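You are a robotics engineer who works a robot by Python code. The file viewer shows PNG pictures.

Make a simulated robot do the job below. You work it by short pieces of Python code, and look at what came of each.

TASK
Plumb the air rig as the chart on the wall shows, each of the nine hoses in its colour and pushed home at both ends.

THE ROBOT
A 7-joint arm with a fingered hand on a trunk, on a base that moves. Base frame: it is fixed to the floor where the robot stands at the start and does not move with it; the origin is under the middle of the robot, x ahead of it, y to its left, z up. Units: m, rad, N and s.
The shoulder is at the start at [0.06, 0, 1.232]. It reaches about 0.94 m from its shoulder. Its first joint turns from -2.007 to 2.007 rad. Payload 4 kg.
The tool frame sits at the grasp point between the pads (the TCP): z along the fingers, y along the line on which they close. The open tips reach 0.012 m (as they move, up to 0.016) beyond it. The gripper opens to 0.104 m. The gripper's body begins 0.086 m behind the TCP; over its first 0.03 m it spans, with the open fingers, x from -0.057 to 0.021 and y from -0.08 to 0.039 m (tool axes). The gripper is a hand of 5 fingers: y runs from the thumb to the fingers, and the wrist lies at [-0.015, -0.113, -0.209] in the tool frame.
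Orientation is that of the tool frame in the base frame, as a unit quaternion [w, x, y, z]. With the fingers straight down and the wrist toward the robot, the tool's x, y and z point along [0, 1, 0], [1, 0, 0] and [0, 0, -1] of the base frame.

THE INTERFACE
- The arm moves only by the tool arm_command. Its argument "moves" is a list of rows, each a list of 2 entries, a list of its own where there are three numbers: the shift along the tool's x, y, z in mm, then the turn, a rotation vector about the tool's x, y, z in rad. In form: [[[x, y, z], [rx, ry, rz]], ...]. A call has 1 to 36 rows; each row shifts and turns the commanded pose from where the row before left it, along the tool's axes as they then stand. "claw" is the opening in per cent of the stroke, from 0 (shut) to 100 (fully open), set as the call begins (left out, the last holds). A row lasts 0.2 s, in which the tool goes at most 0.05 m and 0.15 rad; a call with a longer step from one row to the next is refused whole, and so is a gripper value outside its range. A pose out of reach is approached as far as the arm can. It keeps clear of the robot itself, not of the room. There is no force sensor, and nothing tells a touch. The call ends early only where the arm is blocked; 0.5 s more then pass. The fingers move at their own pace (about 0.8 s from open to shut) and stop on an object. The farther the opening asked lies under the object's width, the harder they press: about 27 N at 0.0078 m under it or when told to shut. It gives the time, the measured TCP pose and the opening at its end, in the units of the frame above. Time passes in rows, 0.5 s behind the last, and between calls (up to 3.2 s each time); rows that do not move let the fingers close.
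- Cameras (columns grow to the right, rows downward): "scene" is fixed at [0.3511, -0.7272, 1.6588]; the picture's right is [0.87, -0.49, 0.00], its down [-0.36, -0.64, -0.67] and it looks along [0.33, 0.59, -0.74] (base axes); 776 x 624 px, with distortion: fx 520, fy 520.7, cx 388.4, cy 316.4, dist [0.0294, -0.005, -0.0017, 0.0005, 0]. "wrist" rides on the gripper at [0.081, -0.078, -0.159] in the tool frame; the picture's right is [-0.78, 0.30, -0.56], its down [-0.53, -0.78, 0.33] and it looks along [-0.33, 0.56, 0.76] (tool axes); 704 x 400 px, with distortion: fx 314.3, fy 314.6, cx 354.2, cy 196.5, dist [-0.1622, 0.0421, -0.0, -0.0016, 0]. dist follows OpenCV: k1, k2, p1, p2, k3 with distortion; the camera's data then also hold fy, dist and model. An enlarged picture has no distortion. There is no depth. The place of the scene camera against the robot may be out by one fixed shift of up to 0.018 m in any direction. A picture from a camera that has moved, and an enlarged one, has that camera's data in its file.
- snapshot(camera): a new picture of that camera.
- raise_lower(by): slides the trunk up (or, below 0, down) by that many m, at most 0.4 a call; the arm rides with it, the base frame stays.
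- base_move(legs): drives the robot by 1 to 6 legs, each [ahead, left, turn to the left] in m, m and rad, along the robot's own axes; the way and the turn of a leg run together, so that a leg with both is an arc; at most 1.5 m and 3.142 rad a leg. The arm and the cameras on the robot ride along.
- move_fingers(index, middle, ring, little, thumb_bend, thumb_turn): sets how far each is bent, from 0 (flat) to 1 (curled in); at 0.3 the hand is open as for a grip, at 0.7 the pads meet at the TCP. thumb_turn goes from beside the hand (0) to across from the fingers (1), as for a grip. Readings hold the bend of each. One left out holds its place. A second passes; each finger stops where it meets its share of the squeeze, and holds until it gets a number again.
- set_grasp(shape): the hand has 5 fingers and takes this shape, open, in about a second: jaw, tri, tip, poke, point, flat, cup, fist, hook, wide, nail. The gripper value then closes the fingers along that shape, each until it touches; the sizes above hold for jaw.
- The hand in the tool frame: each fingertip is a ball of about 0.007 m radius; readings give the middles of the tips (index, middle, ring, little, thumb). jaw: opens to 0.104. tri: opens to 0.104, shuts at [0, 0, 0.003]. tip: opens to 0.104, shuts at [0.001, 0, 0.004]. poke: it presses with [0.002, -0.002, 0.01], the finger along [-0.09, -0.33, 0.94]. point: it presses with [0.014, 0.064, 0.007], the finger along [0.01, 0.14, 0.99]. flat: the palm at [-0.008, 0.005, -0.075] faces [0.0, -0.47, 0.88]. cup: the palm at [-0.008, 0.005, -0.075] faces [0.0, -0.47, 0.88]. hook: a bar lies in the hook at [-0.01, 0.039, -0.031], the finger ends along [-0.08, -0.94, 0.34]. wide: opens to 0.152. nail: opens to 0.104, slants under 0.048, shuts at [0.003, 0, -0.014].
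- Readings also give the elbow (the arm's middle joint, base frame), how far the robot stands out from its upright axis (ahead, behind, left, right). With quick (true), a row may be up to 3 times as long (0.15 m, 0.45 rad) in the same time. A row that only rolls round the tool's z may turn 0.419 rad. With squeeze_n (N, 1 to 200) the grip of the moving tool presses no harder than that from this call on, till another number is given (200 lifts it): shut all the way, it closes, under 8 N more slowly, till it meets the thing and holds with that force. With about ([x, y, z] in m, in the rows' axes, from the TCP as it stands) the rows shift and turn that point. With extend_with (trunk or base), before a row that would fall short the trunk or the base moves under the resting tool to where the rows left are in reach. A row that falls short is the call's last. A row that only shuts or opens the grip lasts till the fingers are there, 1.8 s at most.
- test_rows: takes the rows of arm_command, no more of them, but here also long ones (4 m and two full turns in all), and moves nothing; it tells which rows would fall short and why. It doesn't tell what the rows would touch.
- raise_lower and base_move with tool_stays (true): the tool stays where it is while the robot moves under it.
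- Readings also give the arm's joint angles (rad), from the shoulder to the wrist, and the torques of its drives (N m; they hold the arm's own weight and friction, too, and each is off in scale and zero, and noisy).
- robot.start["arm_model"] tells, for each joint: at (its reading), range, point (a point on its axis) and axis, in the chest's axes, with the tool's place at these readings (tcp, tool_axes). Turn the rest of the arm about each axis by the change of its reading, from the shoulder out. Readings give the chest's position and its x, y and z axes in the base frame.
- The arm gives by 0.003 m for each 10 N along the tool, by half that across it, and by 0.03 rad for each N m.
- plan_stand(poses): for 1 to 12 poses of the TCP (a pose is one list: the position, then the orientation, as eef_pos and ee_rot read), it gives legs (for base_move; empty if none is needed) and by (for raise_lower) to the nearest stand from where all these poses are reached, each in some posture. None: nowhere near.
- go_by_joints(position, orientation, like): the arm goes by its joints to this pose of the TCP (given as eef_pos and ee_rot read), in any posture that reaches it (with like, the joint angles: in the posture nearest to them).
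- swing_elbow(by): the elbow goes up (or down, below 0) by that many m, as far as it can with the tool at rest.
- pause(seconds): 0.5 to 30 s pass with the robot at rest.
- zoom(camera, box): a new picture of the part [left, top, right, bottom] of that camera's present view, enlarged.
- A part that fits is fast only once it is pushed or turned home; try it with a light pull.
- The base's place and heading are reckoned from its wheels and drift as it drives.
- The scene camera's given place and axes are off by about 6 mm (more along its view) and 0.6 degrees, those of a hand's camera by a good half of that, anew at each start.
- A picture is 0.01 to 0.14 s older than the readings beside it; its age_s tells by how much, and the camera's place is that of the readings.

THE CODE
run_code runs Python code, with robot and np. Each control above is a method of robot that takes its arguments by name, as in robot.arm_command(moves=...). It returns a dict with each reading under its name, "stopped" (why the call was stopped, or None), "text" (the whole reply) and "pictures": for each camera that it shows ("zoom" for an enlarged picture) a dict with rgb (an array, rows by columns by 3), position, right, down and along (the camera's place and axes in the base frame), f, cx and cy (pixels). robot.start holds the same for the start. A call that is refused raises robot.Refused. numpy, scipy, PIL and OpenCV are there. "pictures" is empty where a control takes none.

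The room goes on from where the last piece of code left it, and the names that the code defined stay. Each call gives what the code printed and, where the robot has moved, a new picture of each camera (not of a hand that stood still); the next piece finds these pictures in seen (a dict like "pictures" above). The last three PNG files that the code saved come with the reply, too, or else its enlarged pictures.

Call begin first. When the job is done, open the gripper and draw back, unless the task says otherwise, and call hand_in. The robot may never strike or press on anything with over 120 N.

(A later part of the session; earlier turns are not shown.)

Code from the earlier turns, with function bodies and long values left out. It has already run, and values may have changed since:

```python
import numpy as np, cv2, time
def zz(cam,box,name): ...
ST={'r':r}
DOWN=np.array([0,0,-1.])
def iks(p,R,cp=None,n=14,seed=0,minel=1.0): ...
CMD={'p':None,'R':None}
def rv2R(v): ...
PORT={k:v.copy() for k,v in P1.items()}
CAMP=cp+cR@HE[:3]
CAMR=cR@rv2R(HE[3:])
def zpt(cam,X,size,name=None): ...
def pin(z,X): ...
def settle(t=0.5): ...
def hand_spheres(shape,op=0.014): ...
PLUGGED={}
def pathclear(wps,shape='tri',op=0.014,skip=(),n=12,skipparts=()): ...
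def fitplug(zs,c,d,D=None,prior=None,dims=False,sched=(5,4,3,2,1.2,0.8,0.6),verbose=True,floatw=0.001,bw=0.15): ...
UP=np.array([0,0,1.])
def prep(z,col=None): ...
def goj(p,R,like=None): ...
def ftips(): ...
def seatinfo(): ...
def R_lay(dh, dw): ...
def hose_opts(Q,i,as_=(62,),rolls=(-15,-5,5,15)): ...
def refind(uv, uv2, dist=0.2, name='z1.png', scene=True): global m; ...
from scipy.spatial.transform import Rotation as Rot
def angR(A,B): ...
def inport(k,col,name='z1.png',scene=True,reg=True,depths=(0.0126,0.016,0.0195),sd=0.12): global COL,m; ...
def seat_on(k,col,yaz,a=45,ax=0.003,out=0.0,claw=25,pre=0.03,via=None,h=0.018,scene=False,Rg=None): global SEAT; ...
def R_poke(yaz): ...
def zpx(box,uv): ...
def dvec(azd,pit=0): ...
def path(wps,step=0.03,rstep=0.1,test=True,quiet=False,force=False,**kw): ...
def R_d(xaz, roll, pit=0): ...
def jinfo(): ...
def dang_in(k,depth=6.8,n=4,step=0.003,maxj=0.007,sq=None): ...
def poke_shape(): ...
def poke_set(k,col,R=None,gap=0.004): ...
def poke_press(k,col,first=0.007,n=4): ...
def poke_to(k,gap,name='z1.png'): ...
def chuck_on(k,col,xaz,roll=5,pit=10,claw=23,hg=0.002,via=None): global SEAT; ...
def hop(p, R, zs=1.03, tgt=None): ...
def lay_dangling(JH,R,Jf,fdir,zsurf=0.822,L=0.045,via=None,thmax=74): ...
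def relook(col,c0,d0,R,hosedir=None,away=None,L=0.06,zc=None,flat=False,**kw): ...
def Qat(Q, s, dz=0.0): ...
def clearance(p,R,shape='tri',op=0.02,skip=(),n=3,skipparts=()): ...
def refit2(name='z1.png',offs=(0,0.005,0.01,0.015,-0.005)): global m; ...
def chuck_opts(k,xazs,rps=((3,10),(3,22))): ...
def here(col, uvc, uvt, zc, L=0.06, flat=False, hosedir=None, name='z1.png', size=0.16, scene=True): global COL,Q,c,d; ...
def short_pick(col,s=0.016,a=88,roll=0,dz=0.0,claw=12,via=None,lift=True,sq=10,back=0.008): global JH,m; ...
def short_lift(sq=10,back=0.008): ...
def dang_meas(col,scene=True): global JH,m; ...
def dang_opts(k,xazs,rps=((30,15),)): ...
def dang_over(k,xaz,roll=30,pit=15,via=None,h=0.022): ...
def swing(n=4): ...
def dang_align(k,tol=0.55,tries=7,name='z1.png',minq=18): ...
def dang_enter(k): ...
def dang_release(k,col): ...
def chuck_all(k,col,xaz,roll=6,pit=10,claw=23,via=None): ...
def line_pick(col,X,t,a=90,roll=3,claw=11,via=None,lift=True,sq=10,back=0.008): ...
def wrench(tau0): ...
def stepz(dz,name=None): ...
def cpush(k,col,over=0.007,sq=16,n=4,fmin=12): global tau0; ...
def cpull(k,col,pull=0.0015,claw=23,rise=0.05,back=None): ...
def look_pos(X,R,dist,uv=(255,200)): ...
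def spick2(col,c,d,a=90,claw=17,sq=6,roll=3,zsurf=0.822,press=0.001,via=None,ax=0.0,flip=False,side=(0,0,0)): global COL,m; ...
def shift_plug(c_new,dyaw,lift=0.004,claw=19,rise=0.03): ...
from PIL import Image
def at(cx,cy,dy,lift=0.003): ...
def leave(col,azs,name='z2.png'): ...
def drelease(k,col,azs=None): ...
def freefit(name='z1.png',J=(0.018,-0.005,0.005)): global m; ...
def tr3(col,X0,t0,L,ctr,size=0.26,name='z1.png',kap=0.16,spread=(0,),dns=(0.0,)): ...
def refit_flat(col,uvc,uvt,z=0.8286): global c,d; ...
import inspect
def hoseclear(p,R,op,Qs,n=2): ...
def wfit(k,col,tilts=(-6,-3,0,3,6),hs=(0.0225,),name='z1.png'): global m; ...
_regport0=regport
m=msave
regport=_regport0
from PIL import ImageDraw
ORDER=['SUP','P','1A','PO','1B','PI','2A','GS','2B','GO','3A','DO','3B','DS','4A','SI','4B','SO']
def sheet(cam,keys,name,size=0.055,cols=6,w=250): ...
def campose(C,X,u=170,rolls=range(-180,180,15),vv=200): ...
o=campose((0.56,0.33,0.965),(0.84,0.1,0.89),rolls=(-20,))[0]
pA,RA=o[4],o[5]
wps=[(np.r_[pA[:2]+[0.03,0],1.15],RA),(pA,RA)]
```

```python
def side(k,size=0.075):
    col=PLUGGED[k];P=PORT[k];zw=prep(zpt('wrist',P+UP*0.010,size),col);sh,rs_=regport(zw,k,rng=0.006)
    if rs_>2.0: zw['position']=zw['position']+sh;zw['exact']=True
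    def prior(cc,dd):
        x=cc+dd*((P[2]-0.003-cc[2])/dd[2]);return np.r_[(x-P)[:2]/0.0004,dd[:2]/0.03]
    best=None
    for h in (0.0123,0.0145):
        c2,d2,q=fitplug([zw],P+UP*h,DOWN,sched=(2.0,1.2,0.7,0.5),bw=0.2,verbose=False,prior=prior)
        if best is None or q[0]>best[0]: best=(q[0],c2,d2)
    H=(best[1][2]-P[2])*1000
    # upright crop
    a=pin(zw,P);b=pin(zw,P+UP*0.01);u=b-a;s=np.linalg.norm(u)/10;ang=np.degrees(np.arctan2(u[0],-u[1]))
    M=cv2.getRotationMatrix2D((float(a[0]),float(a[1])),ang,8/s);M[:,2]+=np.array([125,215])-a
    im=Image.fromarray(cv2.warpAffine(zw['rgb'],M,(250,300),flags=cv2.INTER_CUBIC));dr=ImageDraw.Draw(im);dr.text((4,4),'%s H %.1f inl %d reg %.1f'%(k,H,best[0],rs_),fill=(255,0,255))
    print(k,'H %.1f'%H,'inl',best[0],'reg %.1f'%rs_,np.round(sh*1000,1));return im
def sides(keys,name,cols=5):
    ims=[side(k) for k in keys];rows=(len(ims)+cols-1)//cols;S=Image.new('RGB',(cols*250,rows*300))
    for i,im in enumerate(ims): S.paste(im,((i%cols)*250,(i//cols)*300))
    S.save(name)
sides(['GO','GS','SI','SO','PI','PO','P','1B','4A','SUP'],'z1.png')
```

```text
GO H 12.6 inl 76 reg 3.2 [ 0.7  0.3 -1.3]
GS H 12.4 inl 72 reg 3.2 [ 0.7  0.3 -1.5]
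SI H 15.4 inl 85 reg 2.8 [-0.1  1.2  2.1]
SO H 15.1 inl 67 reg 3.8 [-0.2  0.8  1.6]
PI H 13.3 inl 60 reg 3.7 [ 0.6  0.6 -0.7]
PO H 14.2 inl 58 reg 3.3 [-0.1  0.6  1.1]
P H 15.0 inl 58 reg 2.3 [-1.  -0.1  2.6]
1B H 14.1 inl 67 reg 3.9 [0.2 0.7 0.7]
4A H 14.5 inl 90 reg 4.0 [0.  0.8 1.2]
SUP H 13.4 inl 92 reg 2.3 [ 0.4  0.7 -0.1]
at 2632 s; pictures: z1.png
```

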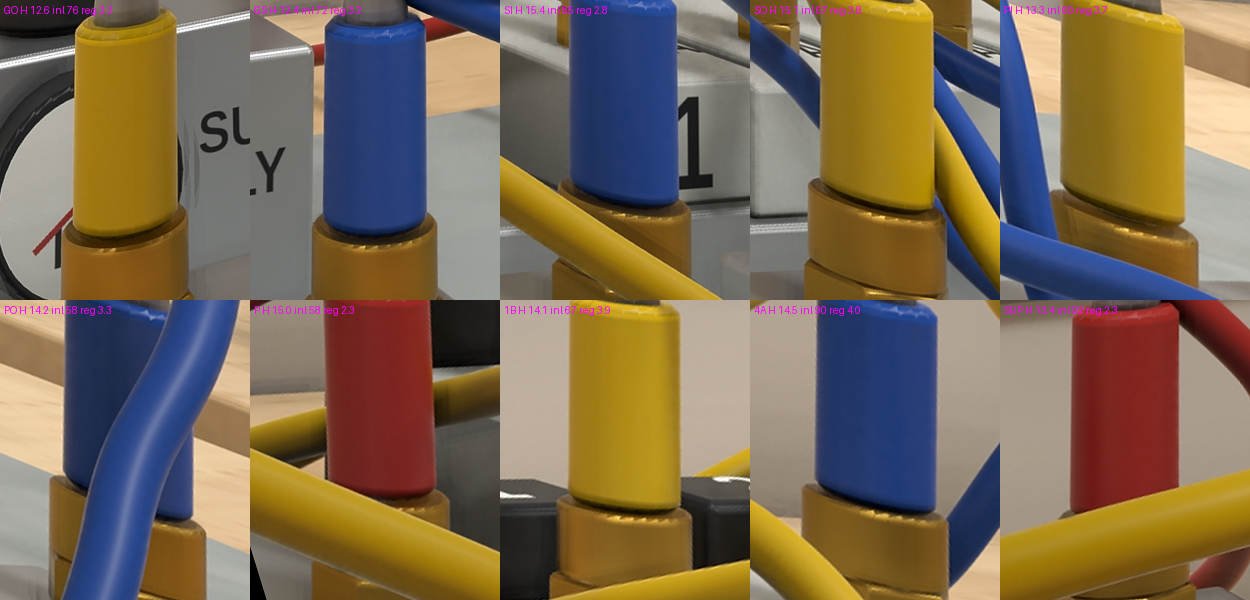

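```python
def side(k,size=0.075,sh=np.zeros(3)):
    col=PLUGGED[k];P=PORT[k];zw=prep(zpt('wrist',P+UP*0.010,size),col)
    zw['position']=zw['position']+sh;zw['exact']=True
    def prior(cc,dd):
        x=cc+dd*((P[2]-0.003-cc[2])/dd[2]);v=P-zw['position'];v[2]=0;v/=np.linalg.norm(v);return np.r_[((x-P)@v)/0.0004,((x-P)@np.cross(UP,v))/0.002,dd[:2]/0.03]
    best=None
    for h in (0.0123,0.0145):
        c2,d2,q=fitplug([zw],P+UP*h,DOWN,sched=(2.0,1.2,0.7,0.5),bw=0.2,verbose=False,prior=prior)
        if best is None or q[0]>best[0]: best=(q[0],c2,d2)
    H=(best[1][2]-P[2])*1000
    a=pin(zw,P);b=pin(zw,P+UP*0.01);u=b-a;s=np.linalg.norm(u)/10;ang=np.degrees(np.arctan2(u[0],-u[1]))
    M=cv2.getRotationMatrix2D((float(a[0]),float(a[1])),ang,8/s);M[:,2]+=np.array([125,215])-a
    im=Image.fromarray(cv2.warpAffine(zw['rgb'],M,(250,300),flags=cv2.INTER_CUBIC));dr=ImageDraw.Draw(im);dr.text((4,4),'%s H %.1f inl %d'%(k,H,best[0]),fill=(255,0,255))
    print(k,'H %.1f'%H,'inl',best[0],end=' | ');return im
o=campose((0.60,0.24,0.985),(0.92,0.08,0.89),rolls=(-20,))
if o:
    pA,RA=o[0][4],o[0][5];print(o[0][:4],pA,pathclear([(pA,RA)]))
    path([(pA,RA)],quiet=True);settle()
    sides(['SUP','P','1A','1B','2A','2B','3A','3B','4A','4B'],'z1.png')
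```

```text
(-20, 0.54, array([-0.79,  0.83, -0.15,  2.11,  0.89, -1.27, -1.42]), np.float64(0.137)) [0.7644 0.1579 1.0408] [(109.6, 'idip', 'GStop', 0.67)]
at [0.7631 0.1538 1.0418] err mm [-1.3 -4.1  1. ] rad [-0.003 -0.009  0.004] open 0.0237
SUP H 13.1 inl 86 | P H 13.4 inl 91 | 1A H 13.1 inl 72 | 1B H 13.1 inl 79 | 2A H 13.1 inl 40 | 2B H 13.9 inl 34 | 3A H 13.2 inl 79 | 3B H 13.0 inl 21 | 4A H 13.2 inl 77 | 4B H 13.8 inl 26 |
at 2633 s; pictures: scene, wrist, z1.png
```

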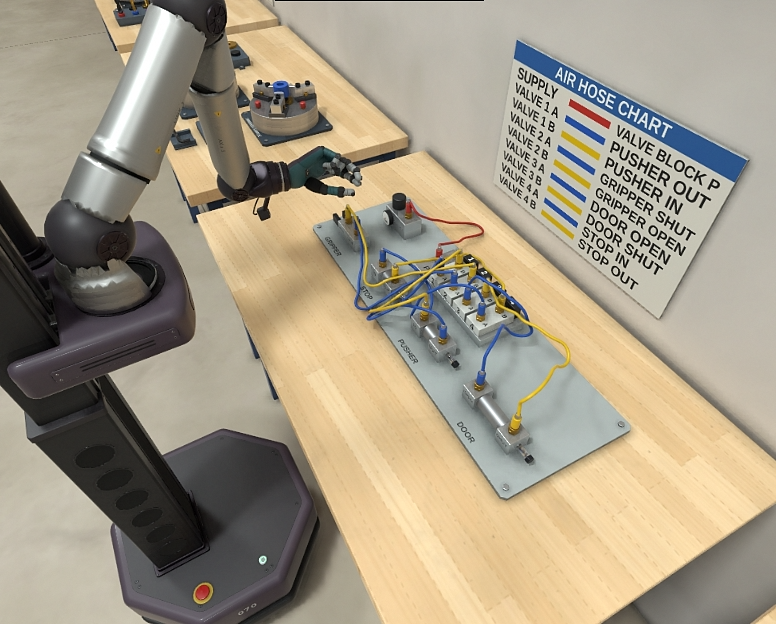

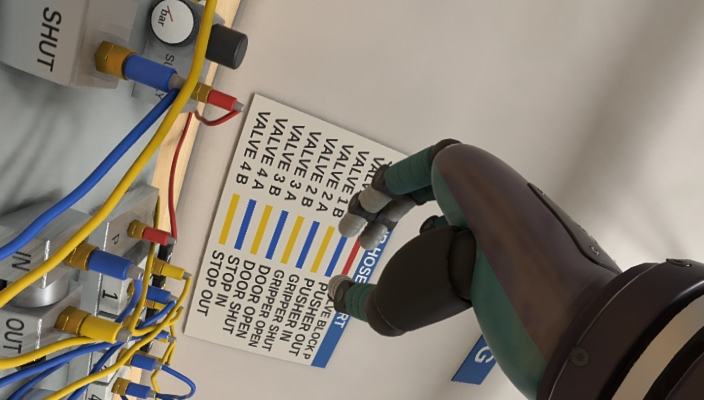

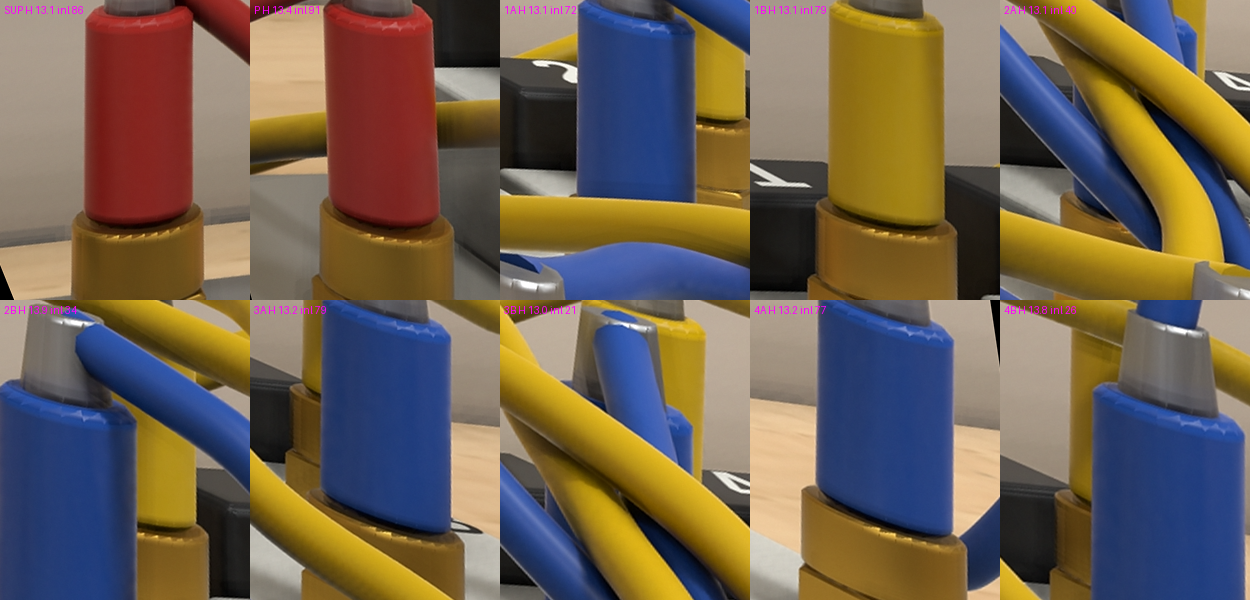

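```python
oo=campose((0.60,-0.37,0.965),(0.86,-0.20,0.89),rolls=(-40,-20,0,20))
for o in oo: print(o[:4],o[4],o[6])
o=[x for x in oo if x[0]==0] or oo
pB,RB=o[0][4],o[0][5]
wps=[(np.array([0.82,0.10,1.15]),CMD['R']),(np.array([0.86,-0.08,1.15]),None),(np.r_[pB[:2]+[0.04,0],1.15],RB),(pB,RB)]
Rm_=rv2R(Rot.from_matrix(RB@CMD['R'].T).as_rotvec()*0.5)@CMD['R'];wps[1]=(wps[1][0],Rm_)
print(pathclear(wps))
path(wps,quiet=True);settle();print(ST['r']['joint angles'],ST['r']['elbow'])
sides(['DS','DO','PO','PI','4A','4B','3A','3B','2A','2B','1A','1B','P','SO','SI'],'z1.png')
```

```text
(-40, 0.56, array([1.21, 1.11, 0.33, 1.43, 0.98, 1.45, 2.16]), np.float64(0.117)) [ 0.7325 -0.2419  1.019 ] [ 0.39 -0.26  1.34]
(-20, 0.45, array([1.19, 1.18, 0.32, 1.29, 1.07, 1.53, 2.55]), np.float64(0.116)) [ 0.7526 -0.2701  1.025 ] [ 0.4  -0.27  1.32]
(0, 0.44, array([ 1.52,  2.14,  2.05,  1.14,  2.42, -1.35,  0.69]), np.float64(0.116)) [ 0.7704 -0.2998  1.0191] [ 0.3  -0.27  1.  ]
[(121.2, 'idip', 'GStop', 0.08), (181.2, 'cam', 'PIhose', 1.0), (180.5, 'cam', 'PIhose', 0.08), (65.7, 'ttip', 'DOhose', 1.0)]
at [ 0.7694 -0.3019  1.0225] err mm [-1.  -2.1  3.4] rad [-0.    -0.01   0.003] open 0.0237
[0.944, 1.241, -0.103, 1.147, -1.632, -1.796, -0.271] [0.4717, -0.2399, 1.3008]
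DS H 13.1 inl 0 | DO H 15.0 inl 93 | PO H 14.9 inl 84 | PI H 15.1 inl 75 | 4A H 14.4 inl 89 | 4B H 14.4 inl 69 | 3A H 14.1 inl 85 | 3B H 12.5 inl 50 | 2A H 14.3 inl 69 | 2B H 14.4 inl 51 | 1A H 11.8 inl 37 | 1B H 15.5 inl 20 | P H 13.9 inl 28 | SO H 14.7 inl 53 | SI H 12.9 inl 42 |
at 2640 s; pictures: scene, wrist, z1.png
```

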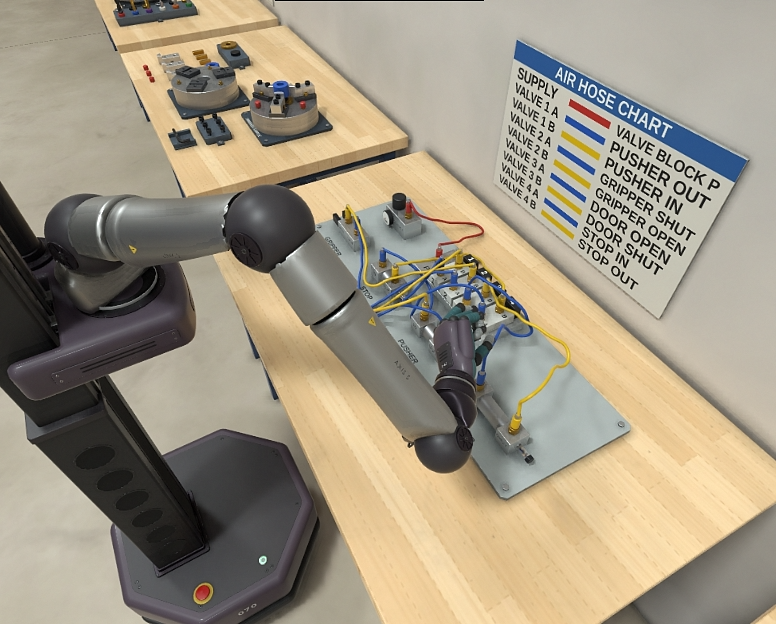

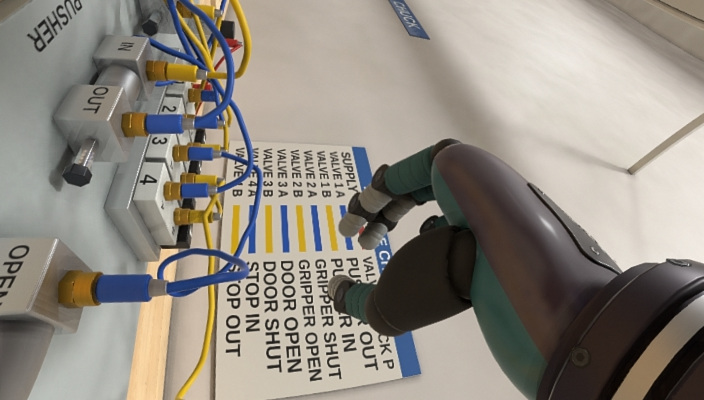

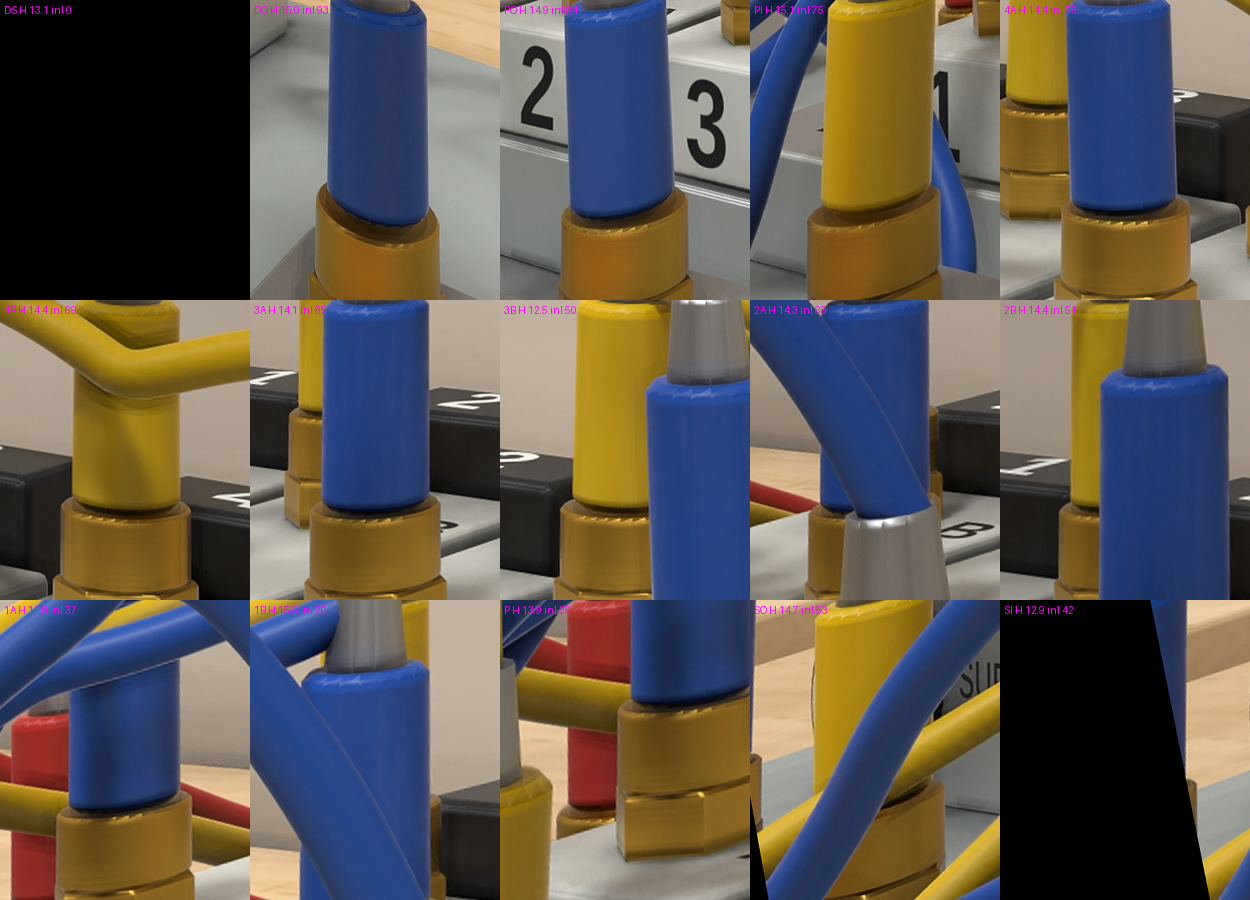

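```python
oo=campose((0.58,-0.43,0.965),(0.80,-0.36,0.89),rolls=(-20,0))
for o in oo: print(o[:4],o[4],o[6])
pB,RB=oo[0][4],oo[0][5];wps=[(pB+UP*0.005,RB)];print(pathclear(wps))
path(wps,quiet=True);settle();print(ST['r']['joint angles'],ST['r']['elbow'])
sides(['DS','DO','4A','4B','3B','2B','2A','PO'],'z1.png',cols=4)
```

```text
(-20, 0.52, array([ 1.14,  1.2 ,  0.12,  1.16, -1.84, -1.48, -0.52]), np.float64(0.117)) [ 0.7577 -0.3734  1.0107] [ 0.41 -0.27  1.31]
(0, 0.51, array([ 1.17,  1.3 ,  0.15,  1.01, -1.77, -1.49, -0.14]), np.float64(0.117)) [ 0.7664 -0.4069  1.0049] [ 0.41 -0.28  1.28]
[(65.9, 'ttip', 'DOhose', 0.08)]
at [ 0.7568 -0.375   1.0209] err mm [-0.9 -1.6  5.2] rad [-0.    -0.011 -0.002] open 0.0237
[0.977, 1.189, -0.185, 1.171, -1.597, -1.646, -0.541] [0.4578, -0.2382, 1.3223]
DS H 14.8 inl 88 | DO H 14.2 inl 85 | 4A H 13.5 inl 76 | 4B H 13.6 inl 72 | 3B H 12.4 inl 34 | 2B H 14.6 inl 26 | 2A H 13.6 inl 71 | PO H 14.2 inl 86 |
at 2642 s; pictures: scene, wrist, z1.png
```

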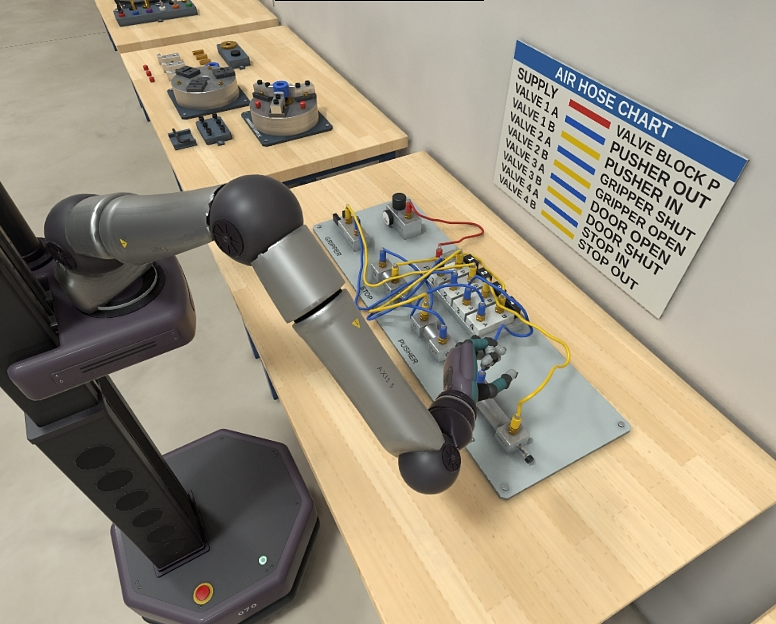

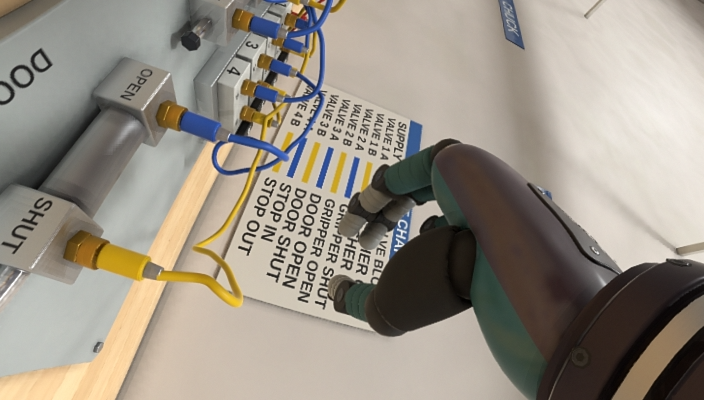

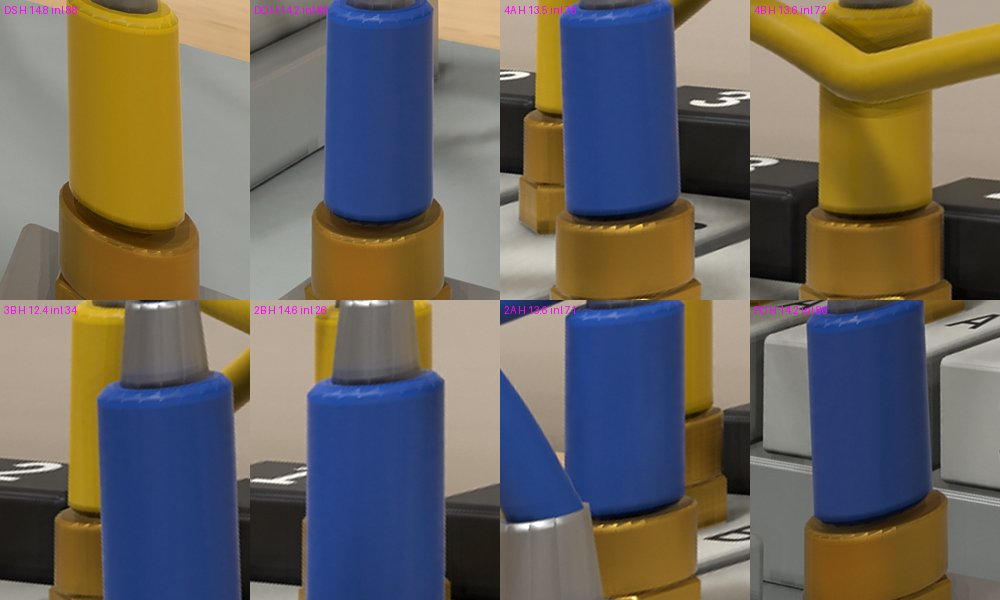

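```python
oo=campose((0.53,-0.50,0.912),(0.78,-0.31,0.885),rolls=(-20,0),u=150)
for o in oo: print(o[:4],o[4],o[6])
pB,RB=oo[0][4],oo[0][5];wps=[(np.r_[pB[:2],1.03],RB),(pB,RB,0.012)];print(pathclear(wps))
path(wps,quiet=True);settle();print(ST['r']['joint angles'],ST['r']['elbow'])
sides(['DS','DO','PO','PI','4A','4B','3A','3B','2A','2B','SO','SI'],'z1.png',cols=6)
```

```text
(-20, 0.05, array([1.41, 1.6 , 0.63, 0.64, 0.73, 1.95, 2.8 ]), np.float64(0.061)) [ 0.6617 -0.3966  1.0061] [ 0.33 -0.32  1.18]
[(74.2, 'ttip', 'DShose', 0.08), (60.8, 'cam', 'table', 1.0)]
at [ 0.6605 -0.3984  1.0101] err mm [-1.2 -1.8  4. ] rad [-0.002 -0.008 -0.001] open 0.0237
[1.349, 1.539, 0.393, 0.665, -2.187, -2.011, -0.403] [0.3516, -0.3146, 1.193]
DS H 13.3 inl 86 | DO H 13.1 inl 92 | PO H 13.1 inl 85 | PI H 13.3 inl 82 | 4A H 12.7 inl 90 | 4B H 12.7 inl 78 | 3A H 12.7 inl 98 | 3B H 14.0 inl 30 | 2A H 12.6 inl 80 | 2B H 12.8 inl 0 | SO H 12.6 inl 41 | SI H 12.8 inl 97 |
at 2644 s; pictures: scene, wrist, z1.png
```

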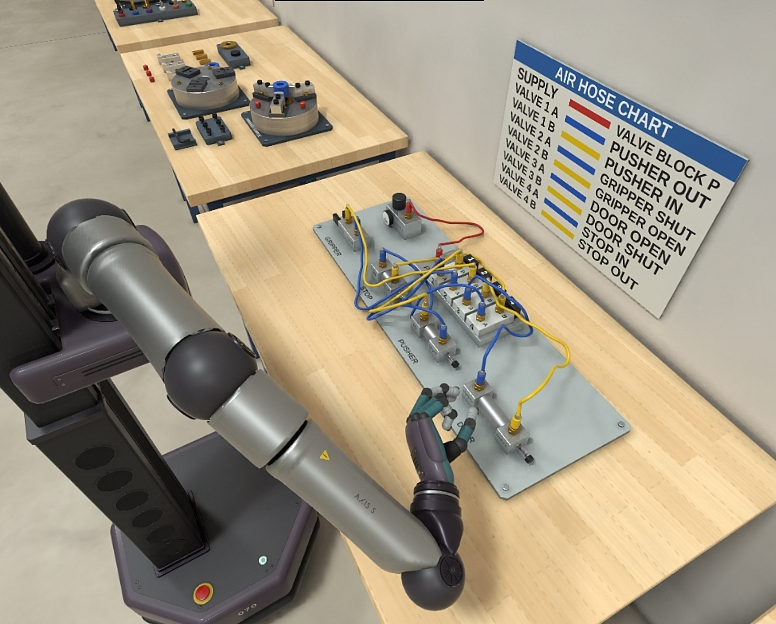

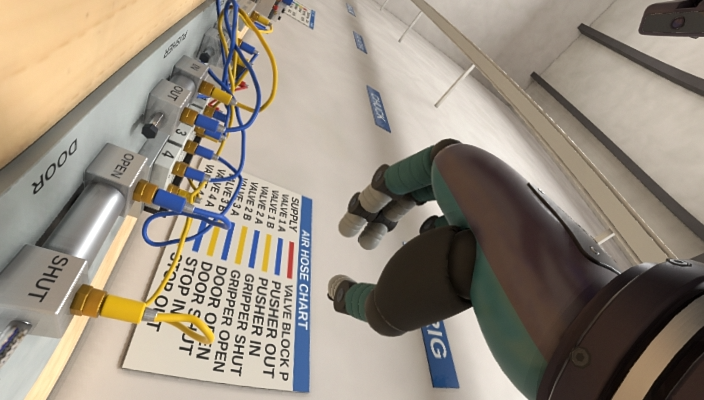

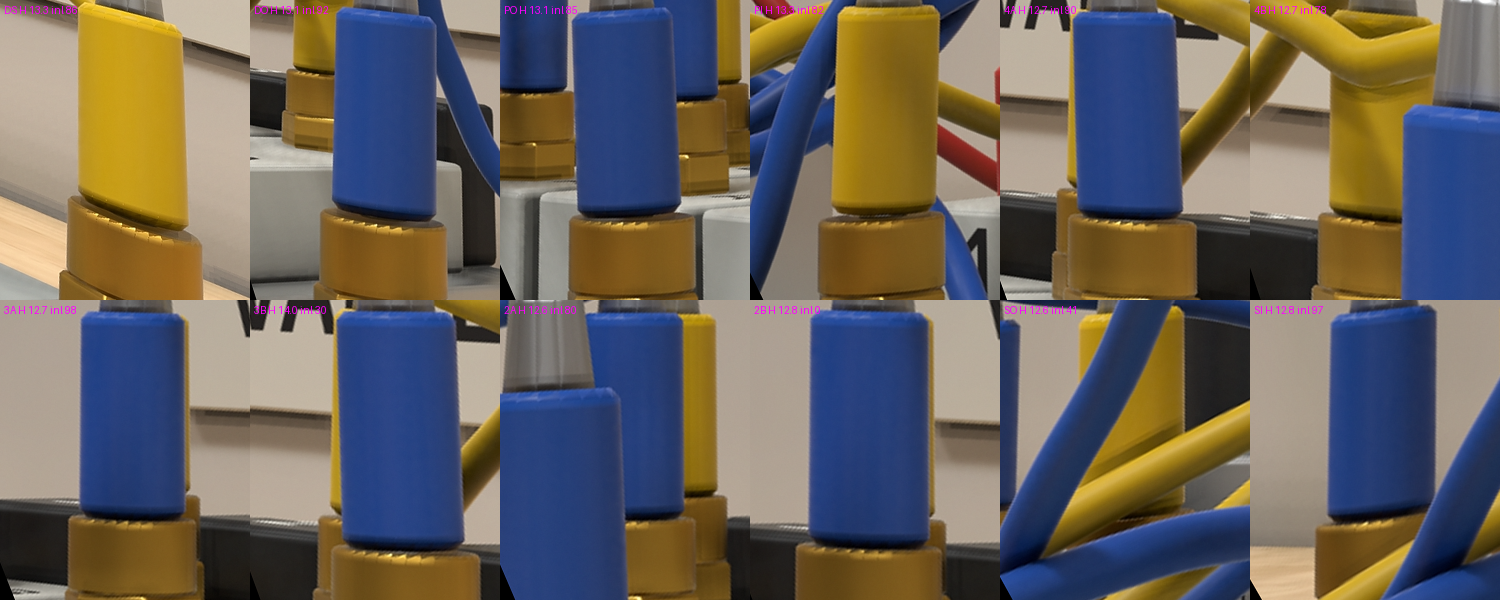

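```python
def joint(k,sc=24,w=480,h=240):
    P=PORT[k];zw=zpt('wrist',P,0.045);zw=prep(zw,PLUGGED[k])
    a=pin(zw,P);b=pin(zw,P+UP*0.005);v=P-zw['position'];s_=np.cross(UP,v);s_/=np.linalg.norm(s_);c_=pin(zw,P-s_*0.005)
    M=cv2.getAffineTransform(np.float32([a,b,c_]),np.float32([[w/2,h/2],[w/2,h/2-5*sc],[w/2+5*sc,h/2]]))
    im=Image.fromarray(cv2.warpAffine(zw['rgb'],M,(w,h),flags=cv2.INTER_CUBIC));ImageDraw.Draw(im).text((4,4),'%s el %.1f'%(k,np.degrees(np.arcsin(-v[2]/np.linalg.norm(v)))),fill=(255,0,255));return im
def joints(keys,name,cols=3):
    ims=[joint(k) for k in keys];rows=(len(ims)+cols-1)//cols;S=Image.new('RGB',(cols*480,rows*240))
    for i,im in enumerate(ims): S.paste(im,((i%cols)*480,(i//cols)*240))
    S.save(name)
joints(['DS','DO','PO','PI','4A','3A','4B','SI','1A'],'z1.png')
```

```text
at 2644 s; pictures: z1.png
```

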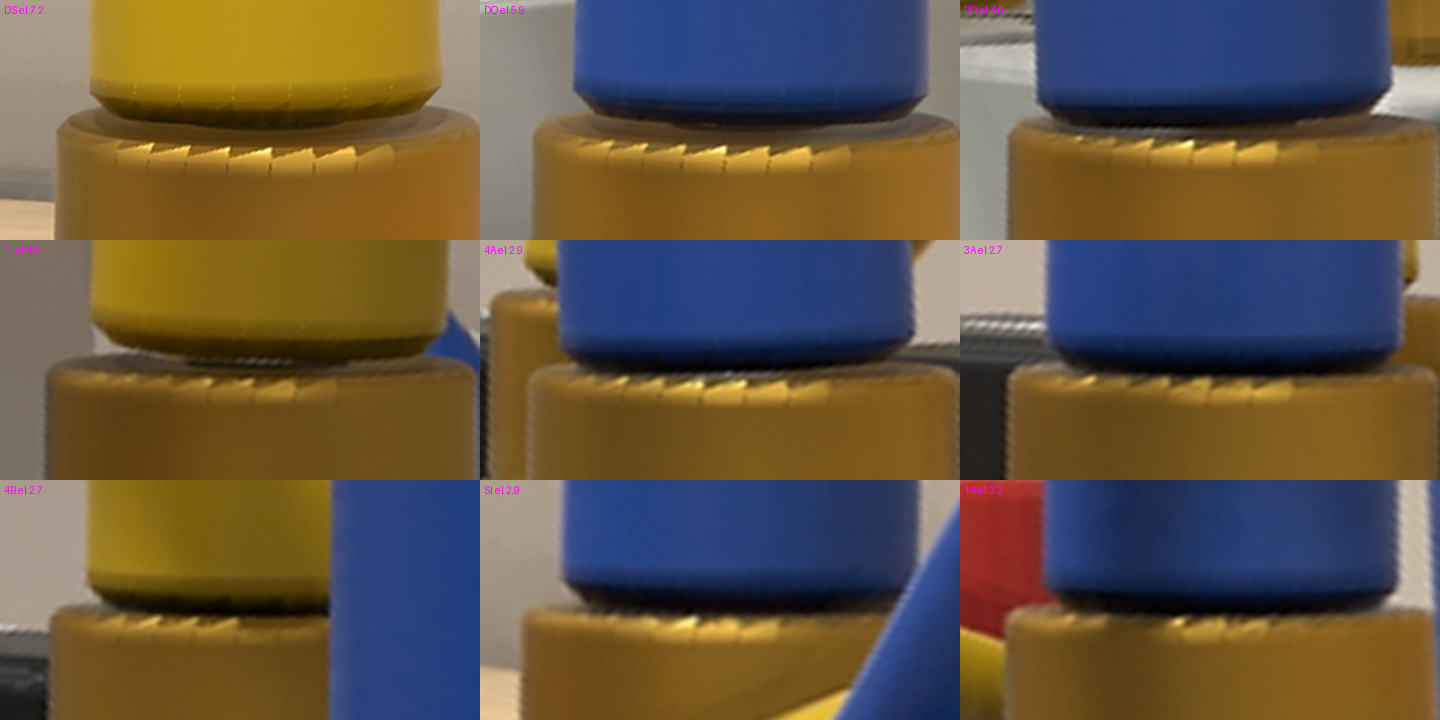

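```python
R1=R_d(60,10,0)
p1=np.array([0.76,-0.22,1.17])
wps=[(CMD['p']+[0.0,0.03,0.07],None),(np.array([0.72,-0.30,1.17]),None),(p1,R1)];print(pathclear(wps))
try:
    path(wps,quiet=True);settle()
except Exception as ex: print(ex)
print(ST['r']['joint angles'],ST['r']['elbow'])
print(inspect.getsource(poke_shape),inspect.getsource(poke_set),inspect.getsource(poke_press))
```

```text
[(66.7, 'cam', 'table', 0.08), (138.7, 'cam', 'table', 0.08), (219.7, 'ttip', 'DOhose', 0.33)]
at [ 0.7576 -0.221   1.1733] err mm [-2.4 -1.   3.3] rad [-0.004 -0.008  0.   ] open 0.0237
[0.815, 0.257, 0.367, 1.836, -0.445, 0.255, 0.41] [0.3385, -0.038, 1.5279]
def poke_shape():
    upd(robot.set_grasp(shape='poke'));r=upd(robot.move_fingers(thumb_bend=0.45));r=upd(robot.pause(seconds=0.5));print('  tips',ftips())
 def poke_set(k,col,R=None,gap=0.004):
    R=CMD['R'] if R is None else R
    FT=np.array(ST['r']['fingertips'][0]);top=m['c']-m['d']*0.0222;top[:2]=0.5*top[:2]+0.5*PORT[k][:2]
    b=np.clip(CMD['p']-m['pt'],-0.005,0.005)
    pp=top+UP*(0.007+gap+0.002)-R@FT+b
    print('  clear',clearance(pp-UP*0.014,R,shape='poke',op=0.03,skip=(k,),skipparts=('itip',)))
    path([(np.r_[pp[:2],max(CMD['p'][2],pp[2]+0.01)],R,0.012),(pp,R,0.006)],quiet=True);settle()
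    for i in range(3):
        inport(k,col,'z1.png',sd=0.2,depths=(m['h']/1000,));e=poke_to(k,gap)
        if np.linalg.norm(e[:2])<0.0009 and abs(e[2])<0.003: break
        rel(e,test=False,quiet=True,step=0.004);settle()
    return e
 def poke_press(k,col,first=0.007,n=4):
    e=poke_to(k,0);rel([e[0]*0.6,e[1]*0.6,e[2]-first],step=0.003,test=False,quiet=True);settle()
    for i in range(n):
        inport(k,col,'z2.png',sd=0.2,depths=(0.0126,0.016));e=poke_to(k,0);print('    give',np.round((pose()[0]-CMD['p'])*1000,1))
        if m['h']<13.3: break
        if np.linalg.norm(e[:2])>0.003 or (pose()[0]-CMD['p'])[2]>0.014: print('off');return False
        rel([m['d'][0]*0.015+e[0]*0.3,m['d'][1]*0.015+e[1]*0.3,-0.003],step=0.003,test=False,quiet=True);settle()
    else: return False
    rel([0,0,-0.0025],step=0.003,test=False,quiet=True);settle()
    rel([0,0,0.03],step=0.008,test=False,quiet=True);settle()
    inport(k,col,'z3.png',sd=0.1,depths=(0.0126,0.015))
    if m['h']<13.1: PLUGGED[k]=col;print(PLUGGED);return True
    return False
at 2652 s; pictures: scene, wrist
```

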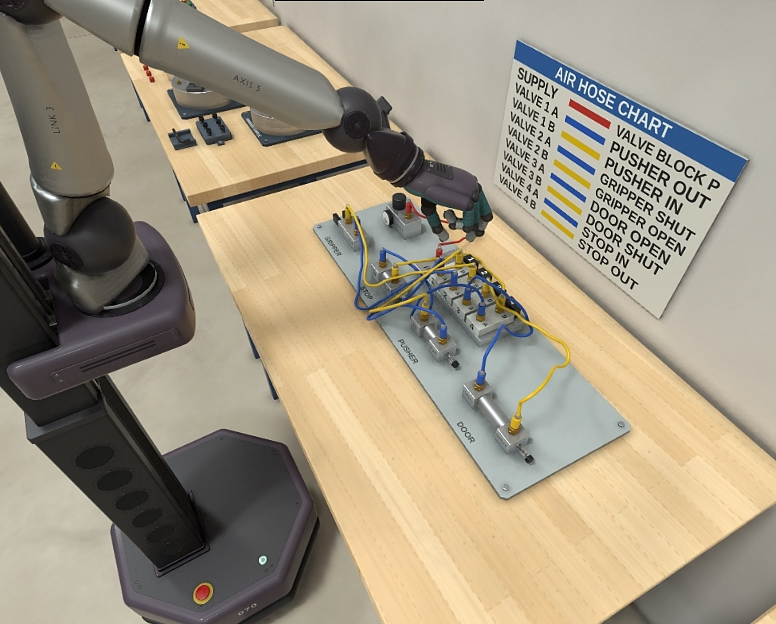

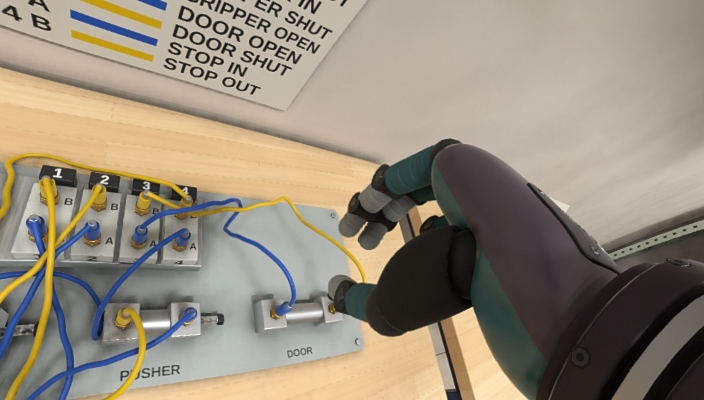

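```python
R1=R_d(60,5,0);p1=np.array([0.73,-0.075,1.17])
path([(p1,R1)],quiet=True);settle()
zz('wrist',(0,100,350,400),'z1.png');zz('scene',(330,185,550,362),'z2.png');
```

```text
at [ 0.7281 -0.0783  1.1748] err mm [-1.9 -3.3  4.8] rad [-0.011 -0.009 -0.003] open 0.0237
at 2654 s; pictures: scene, wrist, z1.png, z2.png
```

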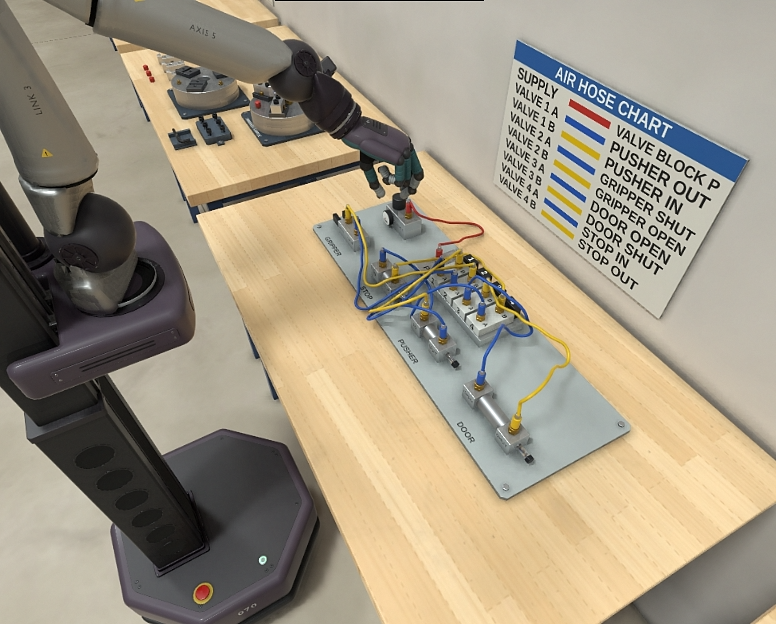

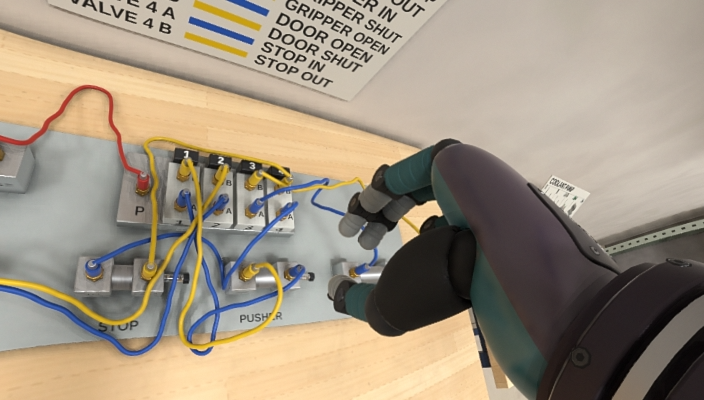

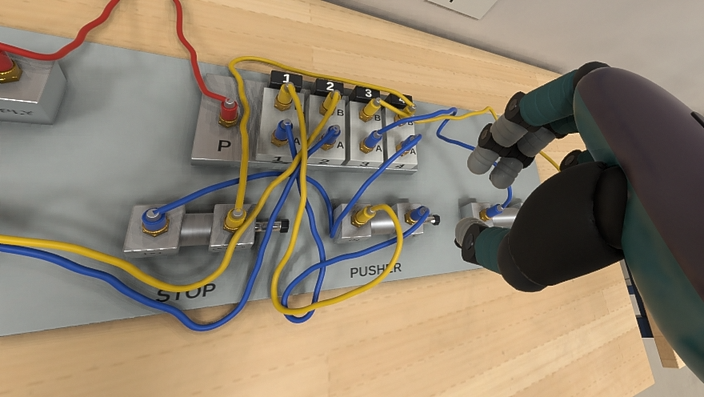

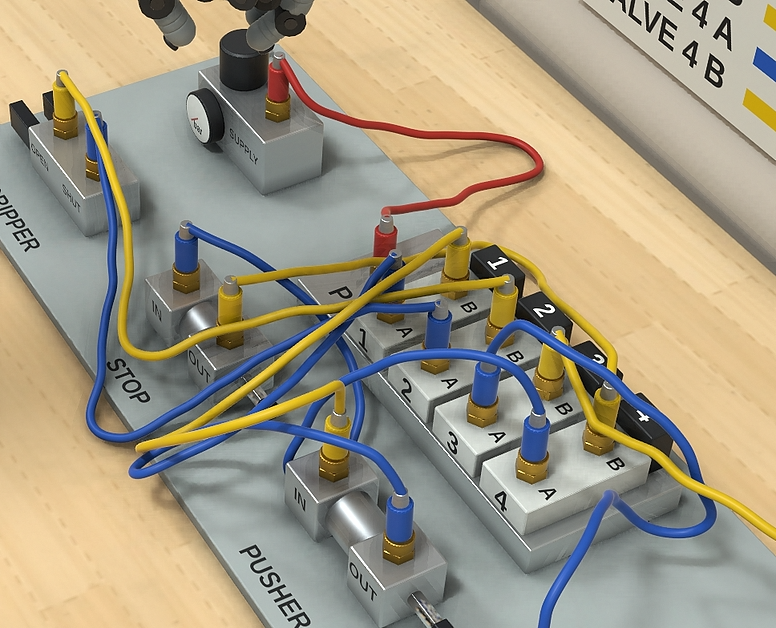

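```python
zz('wrist',(130,140,330,290),'z1.png');zz('wrist',(150,180,250,260),'z2.png');zz('scene',(485,30,760,325),'z3.png');
```

```text
at 2654 s; pictures: z1.png, z2.png, z3.png
```

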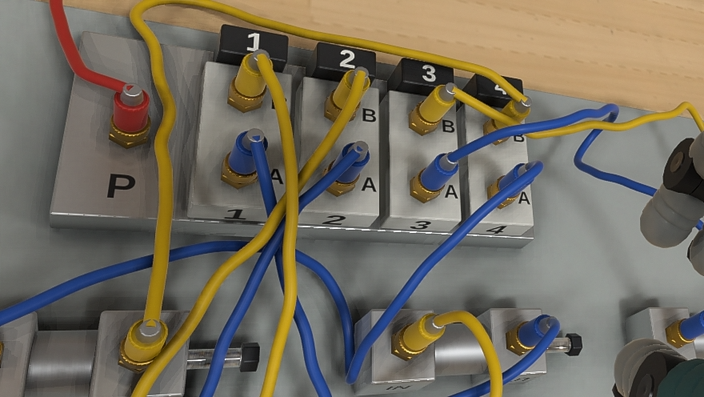

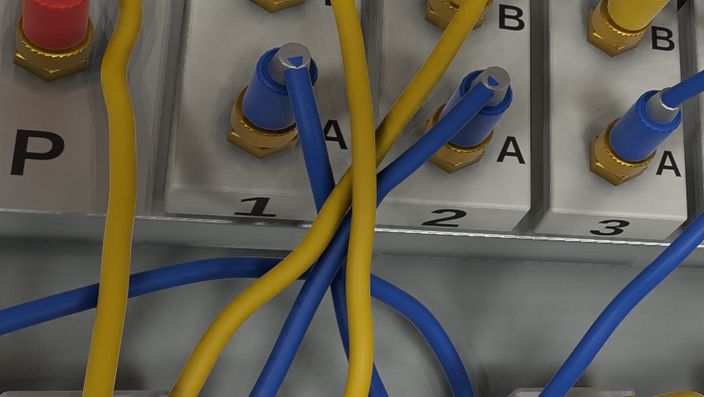

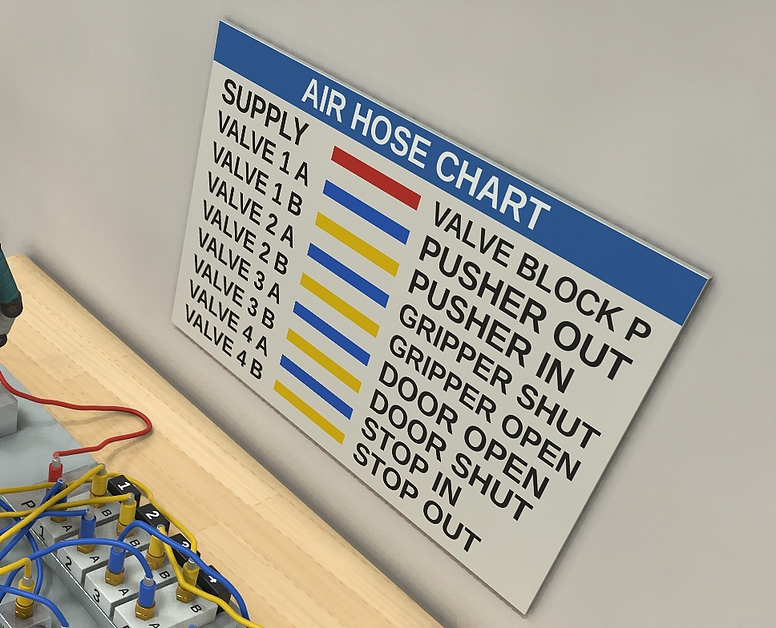

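```python
P=PORT['PI'];R=R_d(50,8,10);p=look_pos(P+UP*0.02,R,0.27,uv=(255,200));print(p);p[2]=max(p[2],1.02)
path([(np.r_[p[:2],1.1],R),(p,R)],quiet=True);settle();print(ST['r']['joint angles'])
inport('PI','y','z1.png',depths=(0.0126,),sd=0.1);msave=dict(m)
Qa,s_=tr3('y',P+UP*0.034,np.array([0.0,-0.2,1.0]),0.10,P+UP*0.03,size=0.2,name='z2.png',spread=(-60,0,60),dns=(0,0.3),kap=0.3);print(s_.mean());print(np.round((Qa-P)*1000,0)[::2].tolist())
Qc,s_=tr3('b',PORT['PO']+UP*0.034,np.array([-0.2,0.3,1.0]),0.14,P+UP*0.03,size=0.24,name='z3.png',spread=(-60,0,60),dns=(0,0.3),kap=0.3);print(s_.mean());print(np.round((Qc-P)*1000,0)[::2].tolist())
Qd,s_=tr3('b',PORT['4A']+UP*0.034,np.array([-0.2,0.3,1.0]),0.22,P+np.array([0.03,0,0.03]),size=0.26,name='z1.png',spread=(-60,0,60),dns=(0,0.3),kap=0.3);print(s_.mean());print(np.round((Qd-P)*1000,0)[::2].tolist())
```

```text
[ 0.7157 -0.1132  0.9906]
[0.255, 0.449, 0.169, 2.122, -1.714, 0.586, 2.037]
  t=2656.6 inl [21, 73] reg 3.1 [-1.8  0.9 -1.8] hand [ 64.4  35.5 121.4] H 12.0 tilt [-0.6  1.8] open 0.0237
0.732000509293744
[[2.0, -2.0, 39.0], [1.0, -3.0, 47.0], [-0.0, -4.0, 55.0], [-4.0, -6.0, 62.0], [-9.0, -9.0, 66.0], [-16.0, -11.0, 69.0], [-24.0, -13.0, 70.0], [-32.0, -15.0, 72.0], [-40.0, -15.0, 72.0], [-47.0, -13.0, 71.0], [-55.0, -11.0, 69.0], [-61.0, -8.0, 66.0], [-68.0, -4.0, 62.0]]
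0.8100278006532743
[[-6.0, -73.0, 40.0], [-8.0, -69.0, 45.0], [-10.0, -64.0, 51.0], [-13.0, -58.0, 56.0], [-17.0, -52.0, 59.0], [-22.0, -46.0, 60.0], [-27.0, -40.0, 60.0], [-31.0, -34.0, 59.0], [-35.0, -27.0, 58.0], [-38.0, -20.0, 55.0], [-39.0, -13.0, 51.0], [-41.0, -6.0, 47.0], [-42.0, 1.0, 43.0], [-44.0, 7.0, 39.0], [-45.0, 13.0, 33.0], [-45.0, 18.0, 28.0], [-45.0, 24.0, 22.0], [-45.0, 29.0, 16.0]]
0.8864759301065249
[[93.0, -64.0, 46.0], [90.0, -62.0, 54.0], [87.0, -60.0, 61.0], [84.0, -57.0, 68.0], [80.0, -52.0, 72.0], [76.0, -46.0, 75.0], [72.0, -40.0, 75.0], [67.0, -34.0, 74.0], [61.0, -28.0, 73.0], [57.0, -22.0, 71.0], [52.0, -16.0, 68.0], [47.0, -10.0, 65.0], [42.0, -5.0, 61.0], [37.0, -0.0, 57.0], [33.0, 4.0, 52.0], [29.0, 8.0, 47.0], [24.0, 12.0, 42.0], [19.0, 16.0, 38.0], [14.0, 19.0, 32.0], [10.0, 21.0, 25.0], [6.0, 24.0, 18.0], [2.0, 26.0, 12.0], [-0.0, 28.0, 5.0], [-3.0, 28.0, -3.0], [-6.0, 29.0, -10.0], [-10.0, 29.0, -17.0], [-12.0, 30.0, -24.0], [-15.0, 30.0, -31.0]]
at 2657 s; pictures: scene, wrist, z2.png, z3.png, z1.png
```

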